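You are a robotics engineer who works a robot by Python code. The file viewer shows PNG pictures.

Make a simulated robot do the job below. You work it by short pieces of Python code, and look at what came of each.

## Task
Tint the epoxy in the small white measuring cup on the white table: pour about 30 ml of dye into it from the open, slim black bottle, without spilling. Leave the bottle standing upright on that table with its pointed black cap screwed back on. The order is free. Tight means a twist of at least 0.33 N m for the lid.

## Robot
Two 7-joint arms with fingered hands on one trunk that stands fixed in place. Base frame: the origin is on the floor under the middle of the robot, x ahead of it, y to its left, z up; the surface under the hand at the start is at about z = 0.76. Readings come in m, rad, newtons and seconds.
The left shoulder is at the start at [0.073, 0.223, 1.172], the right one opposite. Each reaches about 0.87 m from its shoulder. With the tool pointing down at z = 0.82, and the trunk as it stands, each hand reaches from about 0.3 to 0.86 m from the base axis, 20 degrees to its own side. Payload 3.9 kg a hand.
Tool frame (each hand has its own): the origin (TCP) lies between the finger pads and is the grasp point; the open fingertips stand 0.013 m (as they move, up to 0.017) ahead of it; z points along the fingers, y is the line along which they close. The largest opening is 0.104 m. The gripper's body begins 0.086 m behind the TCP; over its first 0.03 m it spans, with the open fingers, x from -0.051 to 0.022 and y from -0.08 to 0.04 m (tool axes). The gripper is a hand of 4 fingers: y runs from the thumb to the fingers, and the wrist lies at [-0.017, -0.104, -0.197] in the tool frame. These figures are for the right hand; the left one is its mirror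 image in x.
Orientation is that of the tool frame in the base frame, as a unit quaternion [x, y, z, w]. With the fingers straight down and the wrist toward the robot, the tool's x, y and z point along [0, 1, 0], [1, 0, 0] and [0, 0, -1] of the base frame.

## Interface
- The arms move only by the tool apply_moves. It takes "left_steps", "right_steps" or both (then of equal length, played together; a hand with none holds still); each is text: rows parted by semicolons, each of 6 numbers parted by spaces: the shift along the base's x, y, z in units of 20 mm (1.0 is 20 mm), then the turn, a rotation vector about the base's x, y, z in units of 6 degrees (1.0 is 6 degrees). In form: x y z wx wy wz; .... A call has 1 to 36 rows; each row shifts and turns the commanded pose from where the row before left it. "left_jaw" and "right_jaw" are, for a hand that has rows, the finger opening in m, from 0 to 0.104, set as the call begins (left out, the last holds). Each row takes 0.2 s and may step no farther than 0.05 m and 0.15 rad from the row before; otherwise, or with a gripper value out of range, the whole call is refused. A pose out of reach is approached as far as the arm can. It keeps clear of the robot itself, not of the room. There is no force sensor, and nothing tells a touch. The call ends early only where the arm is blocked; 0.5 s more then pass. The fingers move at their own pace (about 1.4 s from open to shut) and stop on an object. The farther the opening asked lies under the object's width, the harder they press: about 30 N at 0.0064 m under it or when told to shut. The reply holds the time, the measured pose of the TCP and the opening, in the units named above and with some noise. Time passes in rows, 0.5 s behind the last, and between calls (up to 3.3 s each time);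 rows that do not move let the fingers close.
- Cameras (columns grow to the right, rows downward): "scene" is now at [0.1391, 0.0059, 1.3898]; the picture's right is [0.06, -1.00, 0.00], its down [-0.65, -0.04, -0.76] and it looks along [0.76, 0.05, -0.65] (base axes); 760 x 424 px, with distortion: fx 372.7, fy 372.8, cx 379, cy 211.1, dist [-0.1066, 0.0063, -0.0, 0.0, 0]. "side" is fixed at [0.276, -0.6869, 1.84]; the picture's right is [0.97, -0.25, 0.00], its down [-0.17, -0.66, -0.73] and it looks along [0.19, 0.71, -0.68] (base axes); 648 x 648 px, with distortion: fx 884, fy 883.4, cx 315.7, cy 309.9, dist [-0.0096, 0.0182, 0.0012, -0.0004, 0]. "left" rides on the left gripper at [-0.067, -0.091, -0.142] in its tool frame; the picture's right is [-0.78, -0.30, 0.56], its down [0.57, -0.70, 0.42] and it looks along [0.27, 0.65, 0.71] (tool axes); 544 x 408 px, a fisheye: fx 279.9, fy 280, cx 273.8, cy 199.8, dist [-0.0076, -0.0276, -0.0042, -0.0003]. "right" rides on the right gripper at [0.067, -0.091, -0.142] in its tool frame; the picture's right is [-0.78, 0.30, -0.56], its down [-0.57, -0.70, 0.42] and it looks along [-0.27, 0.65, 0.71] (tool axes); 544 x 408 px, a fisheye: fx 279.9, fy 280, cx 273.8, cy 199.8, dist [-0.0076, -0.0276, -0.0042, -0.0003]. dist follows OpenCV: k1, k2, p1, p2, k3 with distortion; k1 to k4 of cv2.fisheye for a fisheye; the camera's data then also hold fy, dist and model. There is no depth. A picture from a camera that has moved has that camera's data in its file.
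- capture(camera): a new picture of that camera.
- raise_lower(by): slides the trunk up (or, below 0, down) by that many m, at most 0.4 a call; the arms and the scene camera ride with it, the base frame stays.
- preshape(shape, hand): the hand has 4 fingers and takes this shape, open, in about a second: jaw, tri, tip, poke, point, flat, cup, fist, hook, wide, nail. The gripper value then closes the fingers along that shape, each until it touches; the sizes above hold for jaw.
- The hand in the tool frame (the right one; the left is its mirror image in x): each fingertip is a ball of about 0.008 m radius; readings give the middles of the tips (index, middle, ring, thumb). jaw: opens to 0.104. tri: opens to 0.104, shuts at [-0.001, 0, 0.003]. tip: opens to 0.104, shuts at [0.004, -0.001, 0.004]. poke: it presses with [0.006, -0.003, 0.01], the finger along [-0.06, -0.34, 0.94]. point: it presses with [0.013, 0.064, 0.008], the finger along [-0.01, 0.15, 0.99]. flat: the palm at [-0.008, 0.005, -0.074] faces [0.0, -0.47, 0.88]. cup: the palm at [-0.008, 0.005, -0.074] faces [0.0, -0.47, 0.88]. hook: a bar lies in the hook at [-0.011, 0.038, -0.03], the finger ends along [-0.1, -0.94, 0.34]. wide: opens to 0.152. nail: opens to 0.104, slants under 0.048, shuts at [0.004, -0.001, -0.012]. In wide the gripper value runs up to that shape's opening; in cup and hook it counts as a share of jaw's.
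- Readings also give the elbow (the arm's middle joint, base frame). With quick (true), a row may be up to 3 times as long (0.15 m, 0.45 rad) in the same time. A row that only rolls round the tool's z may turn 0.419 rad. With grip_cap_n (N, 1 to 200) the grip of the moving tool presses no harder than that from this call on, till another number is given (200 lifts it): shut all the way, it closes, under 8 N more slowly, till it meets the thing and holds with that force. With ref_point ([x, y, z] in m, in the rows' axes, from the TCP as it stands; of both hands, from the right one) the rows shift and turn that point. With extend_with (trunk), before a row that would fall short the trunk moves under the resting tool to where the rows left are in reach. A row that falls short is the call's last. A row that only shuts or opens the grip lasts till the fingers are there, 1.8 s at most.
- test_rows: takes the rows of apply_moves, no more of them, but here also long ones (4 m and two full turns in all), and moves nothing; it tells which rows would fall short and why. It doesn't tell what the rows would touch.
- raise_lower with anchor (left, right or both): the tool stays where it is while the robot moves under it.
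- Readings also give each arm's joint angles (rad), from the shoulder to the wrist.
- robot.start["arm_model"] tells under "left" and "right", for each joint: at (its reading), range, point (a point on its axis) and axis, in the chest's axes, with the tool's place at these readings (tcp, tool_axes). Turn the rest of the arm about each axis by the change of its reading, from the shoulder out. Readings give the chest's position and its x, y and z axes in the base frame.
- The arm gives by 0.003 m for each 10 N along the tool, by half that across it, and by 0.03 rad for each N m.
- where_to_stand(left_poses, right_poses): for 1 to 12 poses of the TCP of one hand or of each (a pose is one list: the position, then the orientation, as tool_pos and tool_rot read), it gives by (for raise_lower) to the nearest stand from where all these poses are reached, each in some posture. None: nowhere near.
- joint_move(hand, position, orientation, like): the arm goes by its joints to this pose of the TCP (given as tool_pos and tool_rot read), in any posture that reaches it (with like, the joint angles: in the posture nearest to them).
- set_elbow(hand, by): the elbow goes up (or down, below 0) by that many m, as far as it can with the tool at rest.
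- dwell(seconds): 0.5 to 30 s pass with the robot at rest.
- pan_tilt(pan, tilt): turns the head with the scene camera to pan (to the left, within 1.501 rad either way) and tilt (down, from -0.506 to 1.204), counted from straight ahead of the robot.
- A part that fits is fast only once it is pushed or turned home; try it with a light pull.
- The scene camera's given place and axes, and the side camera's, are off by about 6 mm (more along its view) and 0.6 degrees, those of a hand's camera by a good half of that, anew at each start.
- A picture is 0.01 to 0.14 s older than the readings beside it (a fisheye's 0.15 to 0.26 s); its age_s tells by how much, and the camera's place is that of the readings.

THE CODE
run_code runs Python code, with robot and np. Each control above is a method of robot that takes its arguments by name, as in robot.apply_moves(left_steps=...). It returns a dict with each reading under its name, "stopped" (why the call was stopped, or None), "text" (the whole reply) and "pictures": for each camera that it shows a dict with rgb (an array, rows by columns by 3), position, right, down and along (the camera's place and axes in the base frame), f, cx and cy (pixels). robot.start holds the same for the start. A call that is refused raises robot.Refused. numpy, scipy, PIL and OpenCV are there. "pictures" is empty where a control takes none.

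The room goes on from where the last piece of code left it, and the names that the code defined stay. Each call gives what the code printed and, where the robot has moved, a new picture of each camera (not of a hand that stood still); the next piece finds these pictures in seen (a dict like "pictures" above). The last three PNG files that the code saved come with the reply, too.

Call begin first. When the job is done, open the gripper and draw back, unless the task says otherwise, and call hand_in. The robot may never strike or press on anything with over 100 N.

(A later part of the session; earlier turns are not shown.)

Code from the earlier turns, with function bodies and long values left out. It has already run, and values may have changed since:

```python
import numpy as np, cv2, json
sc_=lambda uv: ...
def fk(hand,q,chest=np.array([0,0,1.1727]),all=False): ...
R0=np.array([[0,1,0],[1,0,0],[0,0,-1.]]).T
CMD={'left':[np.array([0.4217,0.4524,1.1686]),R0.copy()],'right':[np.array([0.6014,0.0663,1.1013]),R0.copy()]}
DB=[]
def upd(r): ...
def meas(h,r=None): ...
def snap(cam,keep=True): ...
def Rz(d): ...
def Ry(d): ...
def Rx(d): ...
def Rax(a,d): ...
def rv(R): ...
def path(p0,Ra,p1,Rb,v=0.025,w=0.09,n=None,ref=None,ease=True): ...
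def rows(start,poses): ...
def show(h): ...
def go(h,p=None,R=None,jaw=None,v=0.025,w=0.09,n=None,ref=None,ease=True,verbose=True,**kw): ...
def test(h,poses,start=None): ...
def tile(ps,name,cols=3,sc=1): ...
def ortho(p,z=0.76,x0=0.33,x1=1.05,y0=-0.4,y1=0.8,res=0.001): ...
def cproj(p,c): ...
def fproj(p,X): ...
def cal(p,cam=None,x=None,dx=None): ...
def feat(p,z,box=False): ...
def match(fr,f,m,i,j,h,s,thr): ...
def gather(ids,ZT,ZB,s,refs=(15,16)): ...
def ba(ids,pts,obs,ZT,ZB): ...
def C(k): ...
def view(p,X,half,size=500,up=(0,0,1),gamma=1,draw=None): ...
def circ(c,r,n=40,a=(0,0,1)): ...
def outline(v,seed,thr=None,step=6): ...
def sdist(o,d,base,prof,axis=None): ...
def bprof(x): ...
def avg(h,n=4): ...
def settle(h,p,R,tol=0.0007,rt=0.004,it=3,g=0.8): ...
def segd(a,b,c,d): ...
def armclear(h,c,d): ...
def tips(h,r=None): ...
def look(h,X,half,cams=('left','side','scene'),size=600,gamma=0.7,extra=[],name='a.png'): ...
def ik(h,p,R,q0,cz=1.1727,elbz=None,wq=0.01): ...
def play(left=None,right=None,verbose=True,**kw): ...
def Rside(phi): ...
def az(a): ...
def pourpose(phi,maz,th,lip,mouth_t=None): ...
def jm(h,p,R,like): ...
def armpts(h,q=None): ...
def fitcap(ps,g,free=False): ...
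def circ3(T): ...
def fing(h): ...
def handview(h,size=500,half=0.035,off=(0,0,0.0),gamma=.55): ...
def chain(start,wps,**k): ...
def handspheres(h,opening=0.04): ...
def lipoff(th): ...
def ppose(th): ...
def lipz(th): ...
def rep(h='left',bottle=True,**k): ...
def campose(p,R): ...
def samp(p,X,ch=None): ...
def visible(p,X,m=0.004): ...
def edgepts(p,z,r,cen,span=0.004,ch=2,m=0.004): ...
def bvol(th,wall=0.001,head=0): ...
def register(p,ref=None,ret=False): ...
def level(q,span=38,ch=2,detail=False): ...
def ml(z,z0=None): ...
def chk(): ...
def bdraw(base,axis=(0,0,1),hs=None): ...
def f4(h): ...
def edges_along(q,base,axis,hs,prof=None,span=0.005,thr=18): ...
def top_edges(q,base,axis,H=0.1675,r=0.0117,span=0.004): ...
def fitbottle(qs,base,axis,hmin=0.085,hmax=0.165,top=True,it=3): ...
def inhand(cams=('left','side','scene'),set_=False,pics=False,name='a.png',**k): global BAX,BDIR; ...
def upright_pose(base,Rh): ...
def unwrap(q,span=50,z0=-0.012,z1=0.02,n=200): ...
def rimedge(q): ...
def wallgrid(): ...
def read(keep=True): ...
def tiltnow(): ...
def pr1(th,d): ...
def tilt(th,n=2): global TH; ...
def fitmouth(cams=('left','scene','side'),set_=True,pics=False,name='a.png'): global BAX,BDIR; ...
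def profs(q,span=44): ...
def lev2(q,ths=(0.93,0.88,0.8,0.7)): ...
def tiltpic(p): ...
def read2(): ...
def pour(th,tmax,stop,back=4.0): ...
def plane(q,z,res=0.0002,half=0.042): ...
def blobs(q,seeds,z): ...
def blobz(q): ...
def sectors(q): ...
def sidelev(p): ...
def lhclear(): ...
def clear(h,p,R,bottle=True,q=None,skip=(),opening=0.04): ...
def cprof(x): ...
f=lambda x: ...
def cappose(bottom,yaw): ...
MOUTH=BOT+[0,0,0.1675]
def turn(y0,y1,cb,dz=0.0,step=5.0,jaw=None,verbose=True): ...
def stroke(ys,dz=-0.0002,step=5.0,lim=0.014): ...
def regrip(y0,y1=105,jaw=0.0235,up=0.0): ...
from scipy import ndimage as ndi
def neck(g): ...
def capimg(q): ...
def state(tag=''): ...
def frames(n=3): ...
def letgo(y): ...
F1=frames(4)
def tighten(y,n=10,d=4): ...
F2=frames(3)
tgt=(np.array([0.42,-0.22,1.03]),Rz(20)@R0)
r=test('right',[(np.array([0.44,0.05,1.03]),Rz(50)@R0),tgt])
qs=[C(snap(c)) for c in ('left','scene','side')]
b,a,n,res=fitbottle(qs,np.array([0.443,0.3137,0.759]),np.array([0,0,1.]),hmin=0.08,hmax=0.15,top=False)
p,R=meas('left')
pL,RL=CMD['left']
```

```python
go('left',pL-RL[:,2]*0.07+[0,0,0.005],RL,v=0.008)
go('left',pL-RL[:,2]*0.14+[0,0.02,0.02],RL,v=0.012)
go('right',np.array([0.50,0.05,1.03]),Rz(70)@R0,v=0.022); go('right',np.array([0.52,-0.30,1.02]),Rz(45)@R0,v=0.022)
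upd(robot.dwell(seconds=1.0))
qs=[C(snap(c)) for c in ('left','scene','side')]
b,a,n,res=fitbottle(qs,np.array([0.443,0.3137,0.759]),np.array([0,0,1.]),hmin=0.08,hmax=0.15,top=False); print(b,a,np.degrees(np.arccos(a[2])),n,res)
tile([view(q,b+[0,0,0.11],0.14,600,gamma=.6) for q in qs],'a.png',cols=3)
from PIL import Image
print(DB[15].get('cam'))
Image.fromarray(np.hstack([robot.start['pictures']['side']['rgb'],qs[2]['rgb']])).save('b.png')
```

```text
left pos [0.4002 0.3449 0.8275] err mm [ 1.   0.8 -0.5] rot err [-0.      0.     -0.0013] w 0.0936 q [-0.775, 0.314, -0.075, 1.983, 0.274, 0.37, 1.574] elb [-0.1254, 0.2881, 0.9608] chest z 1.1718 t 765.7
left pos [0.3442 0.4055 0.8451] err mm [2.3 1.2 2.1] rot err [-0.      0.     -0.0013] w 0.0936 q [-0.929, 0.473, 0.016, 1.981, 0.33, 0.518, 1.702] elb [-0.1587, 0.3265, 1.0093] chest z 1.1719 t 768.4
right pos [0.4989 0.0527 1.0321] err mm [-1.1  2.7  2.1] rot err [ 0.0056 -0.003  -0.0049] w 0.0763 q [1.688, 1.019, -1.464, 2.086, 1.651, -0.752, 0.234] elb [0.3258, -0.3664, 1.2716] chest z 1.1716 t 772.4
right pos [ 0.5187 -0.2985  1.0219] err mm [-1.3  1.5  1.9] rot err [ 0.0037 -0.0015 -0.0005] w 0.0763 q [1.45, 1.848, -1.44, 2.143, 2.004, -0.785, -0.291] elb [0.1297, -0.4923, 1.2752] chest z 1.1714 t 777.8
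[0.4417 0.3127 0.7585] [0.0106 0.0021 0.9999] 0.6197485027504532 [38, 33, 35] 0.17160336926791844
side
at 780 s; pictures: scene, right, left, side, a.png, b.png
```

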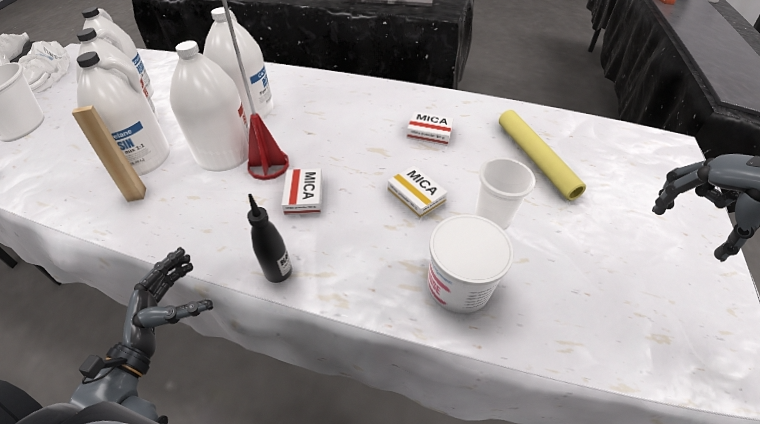

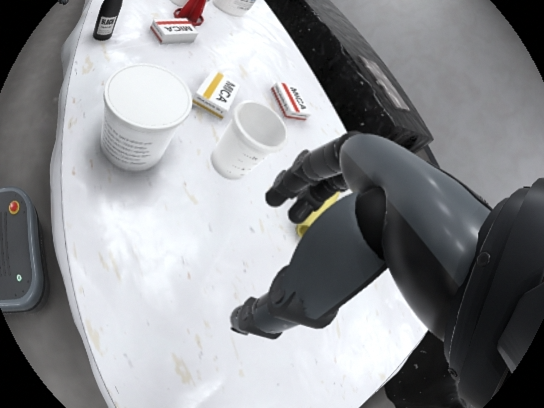

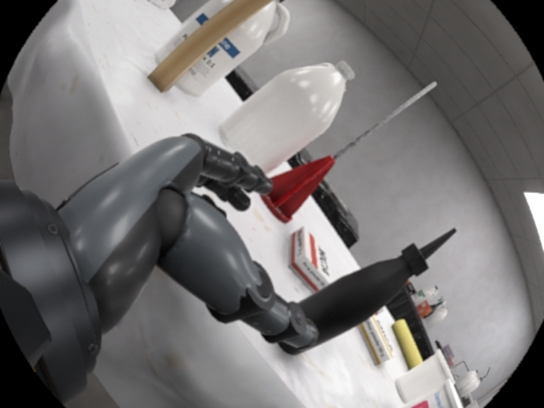

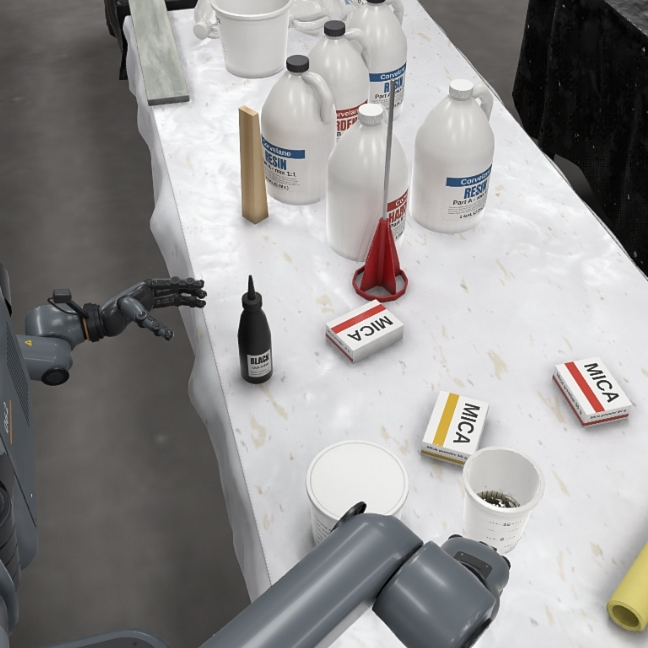

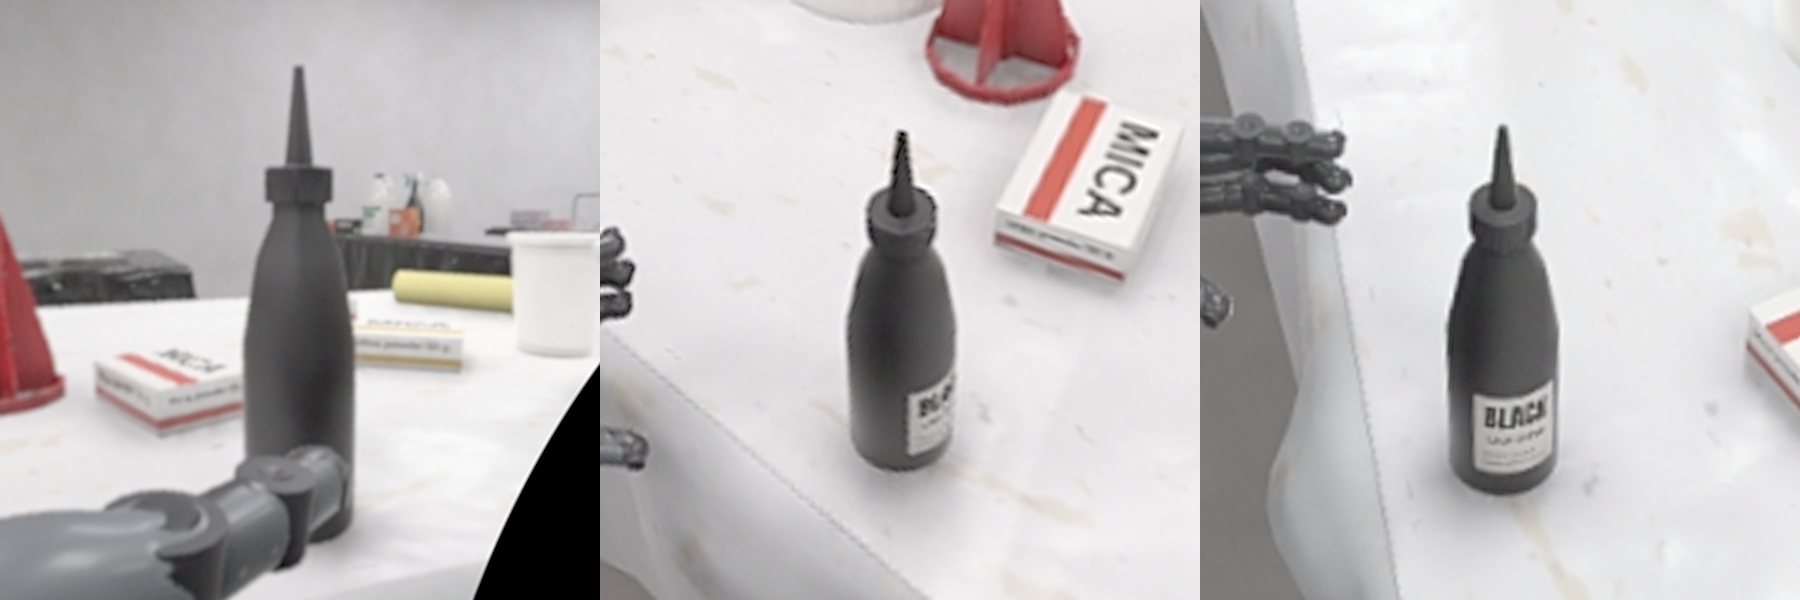

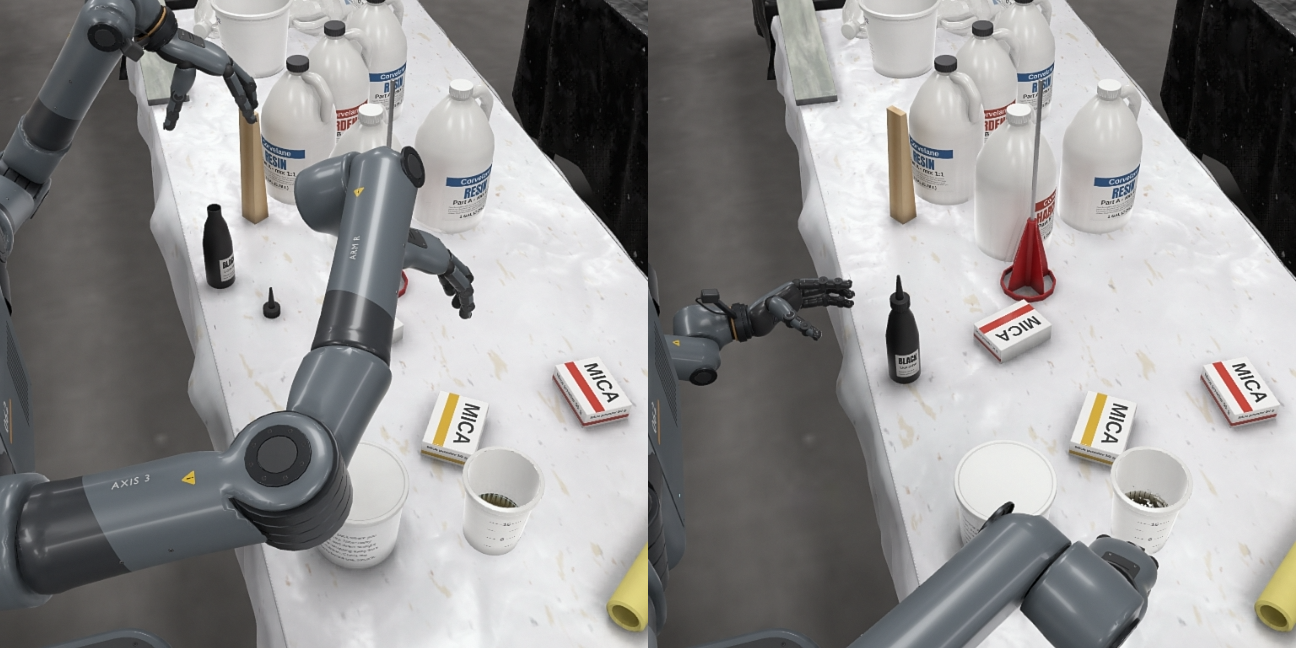

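```python
upd(robot.dwell(seconds=3.0))
s=snap('side'); A=DB[15]['rgb'].astype(float); B=s['rgb'].astype(float)
A=ndi.gaussian_filter(A,(0.8,0.8,0)); Bf=ndi.gaussian_filter(B,(0.8,0.8,0)); k=np.median(A[300:420,430:540])/np.median(Bf[300:420,430:540])
D=np.clip(np.abs(A-Bf*k).max(2)*3,0,255).astype(np.uint8)
Image.fromarray(np.hstack([DB[15]['rgb'],s['rgb'],np.dstack([D]*3)])).save('a.png')
tile([view(C(snap(c)),np.array([0.68,-0.04,0.80]),0.16,650) for c in('scene','right')],'b.png',cols=2)
```

```text
at 787 s; pictures: scene, side, a.png, b.png
```

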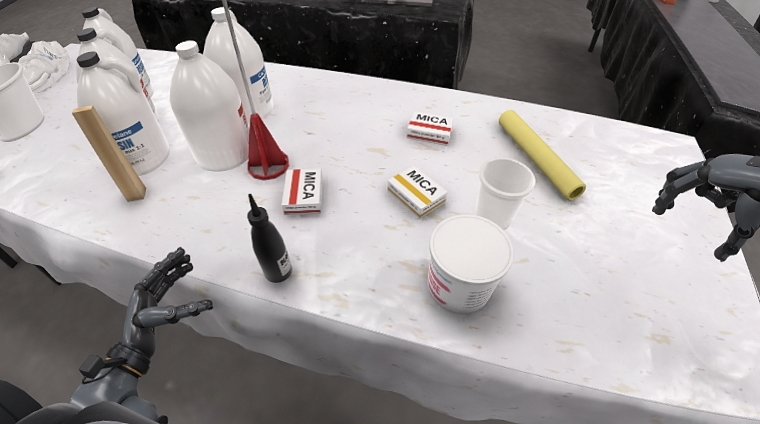

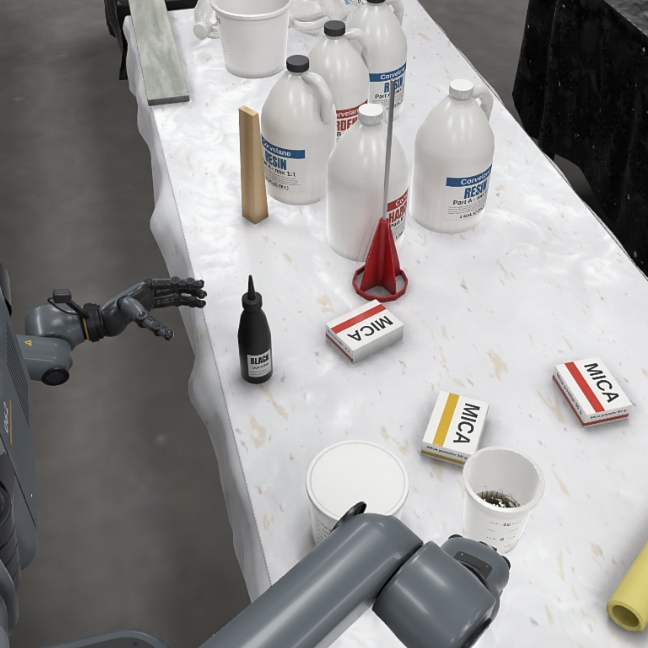

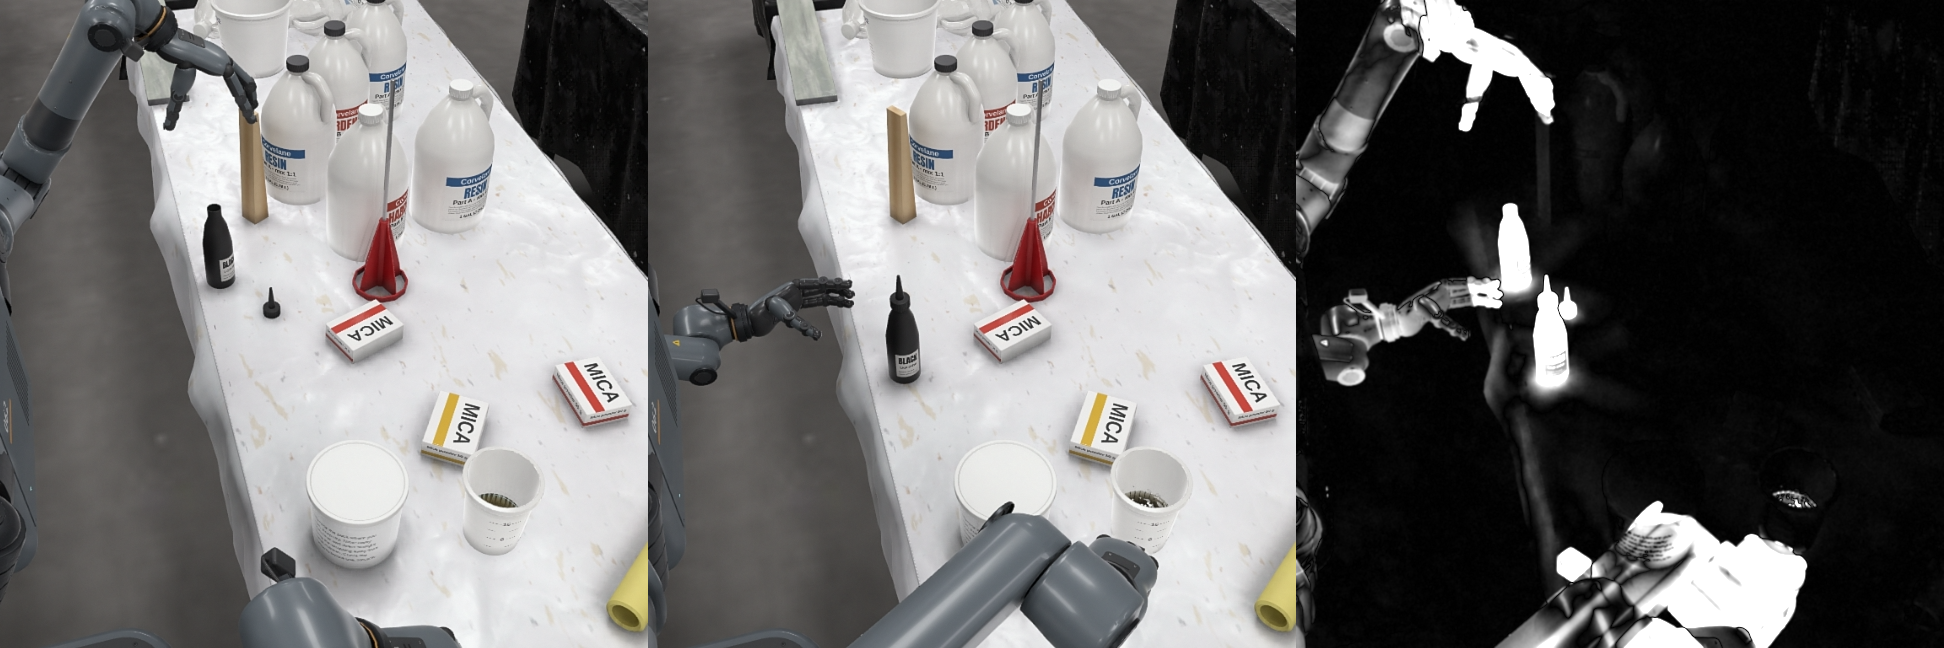

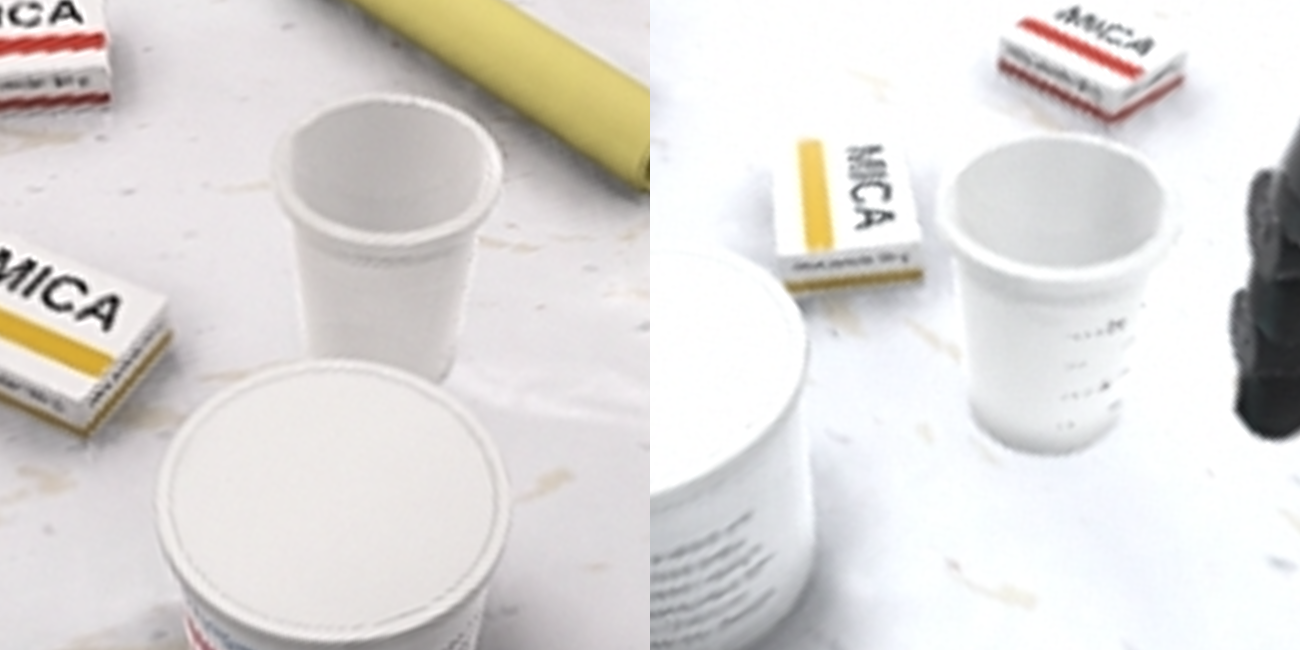

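Request:
hand_in()

```text
Handed in.
```

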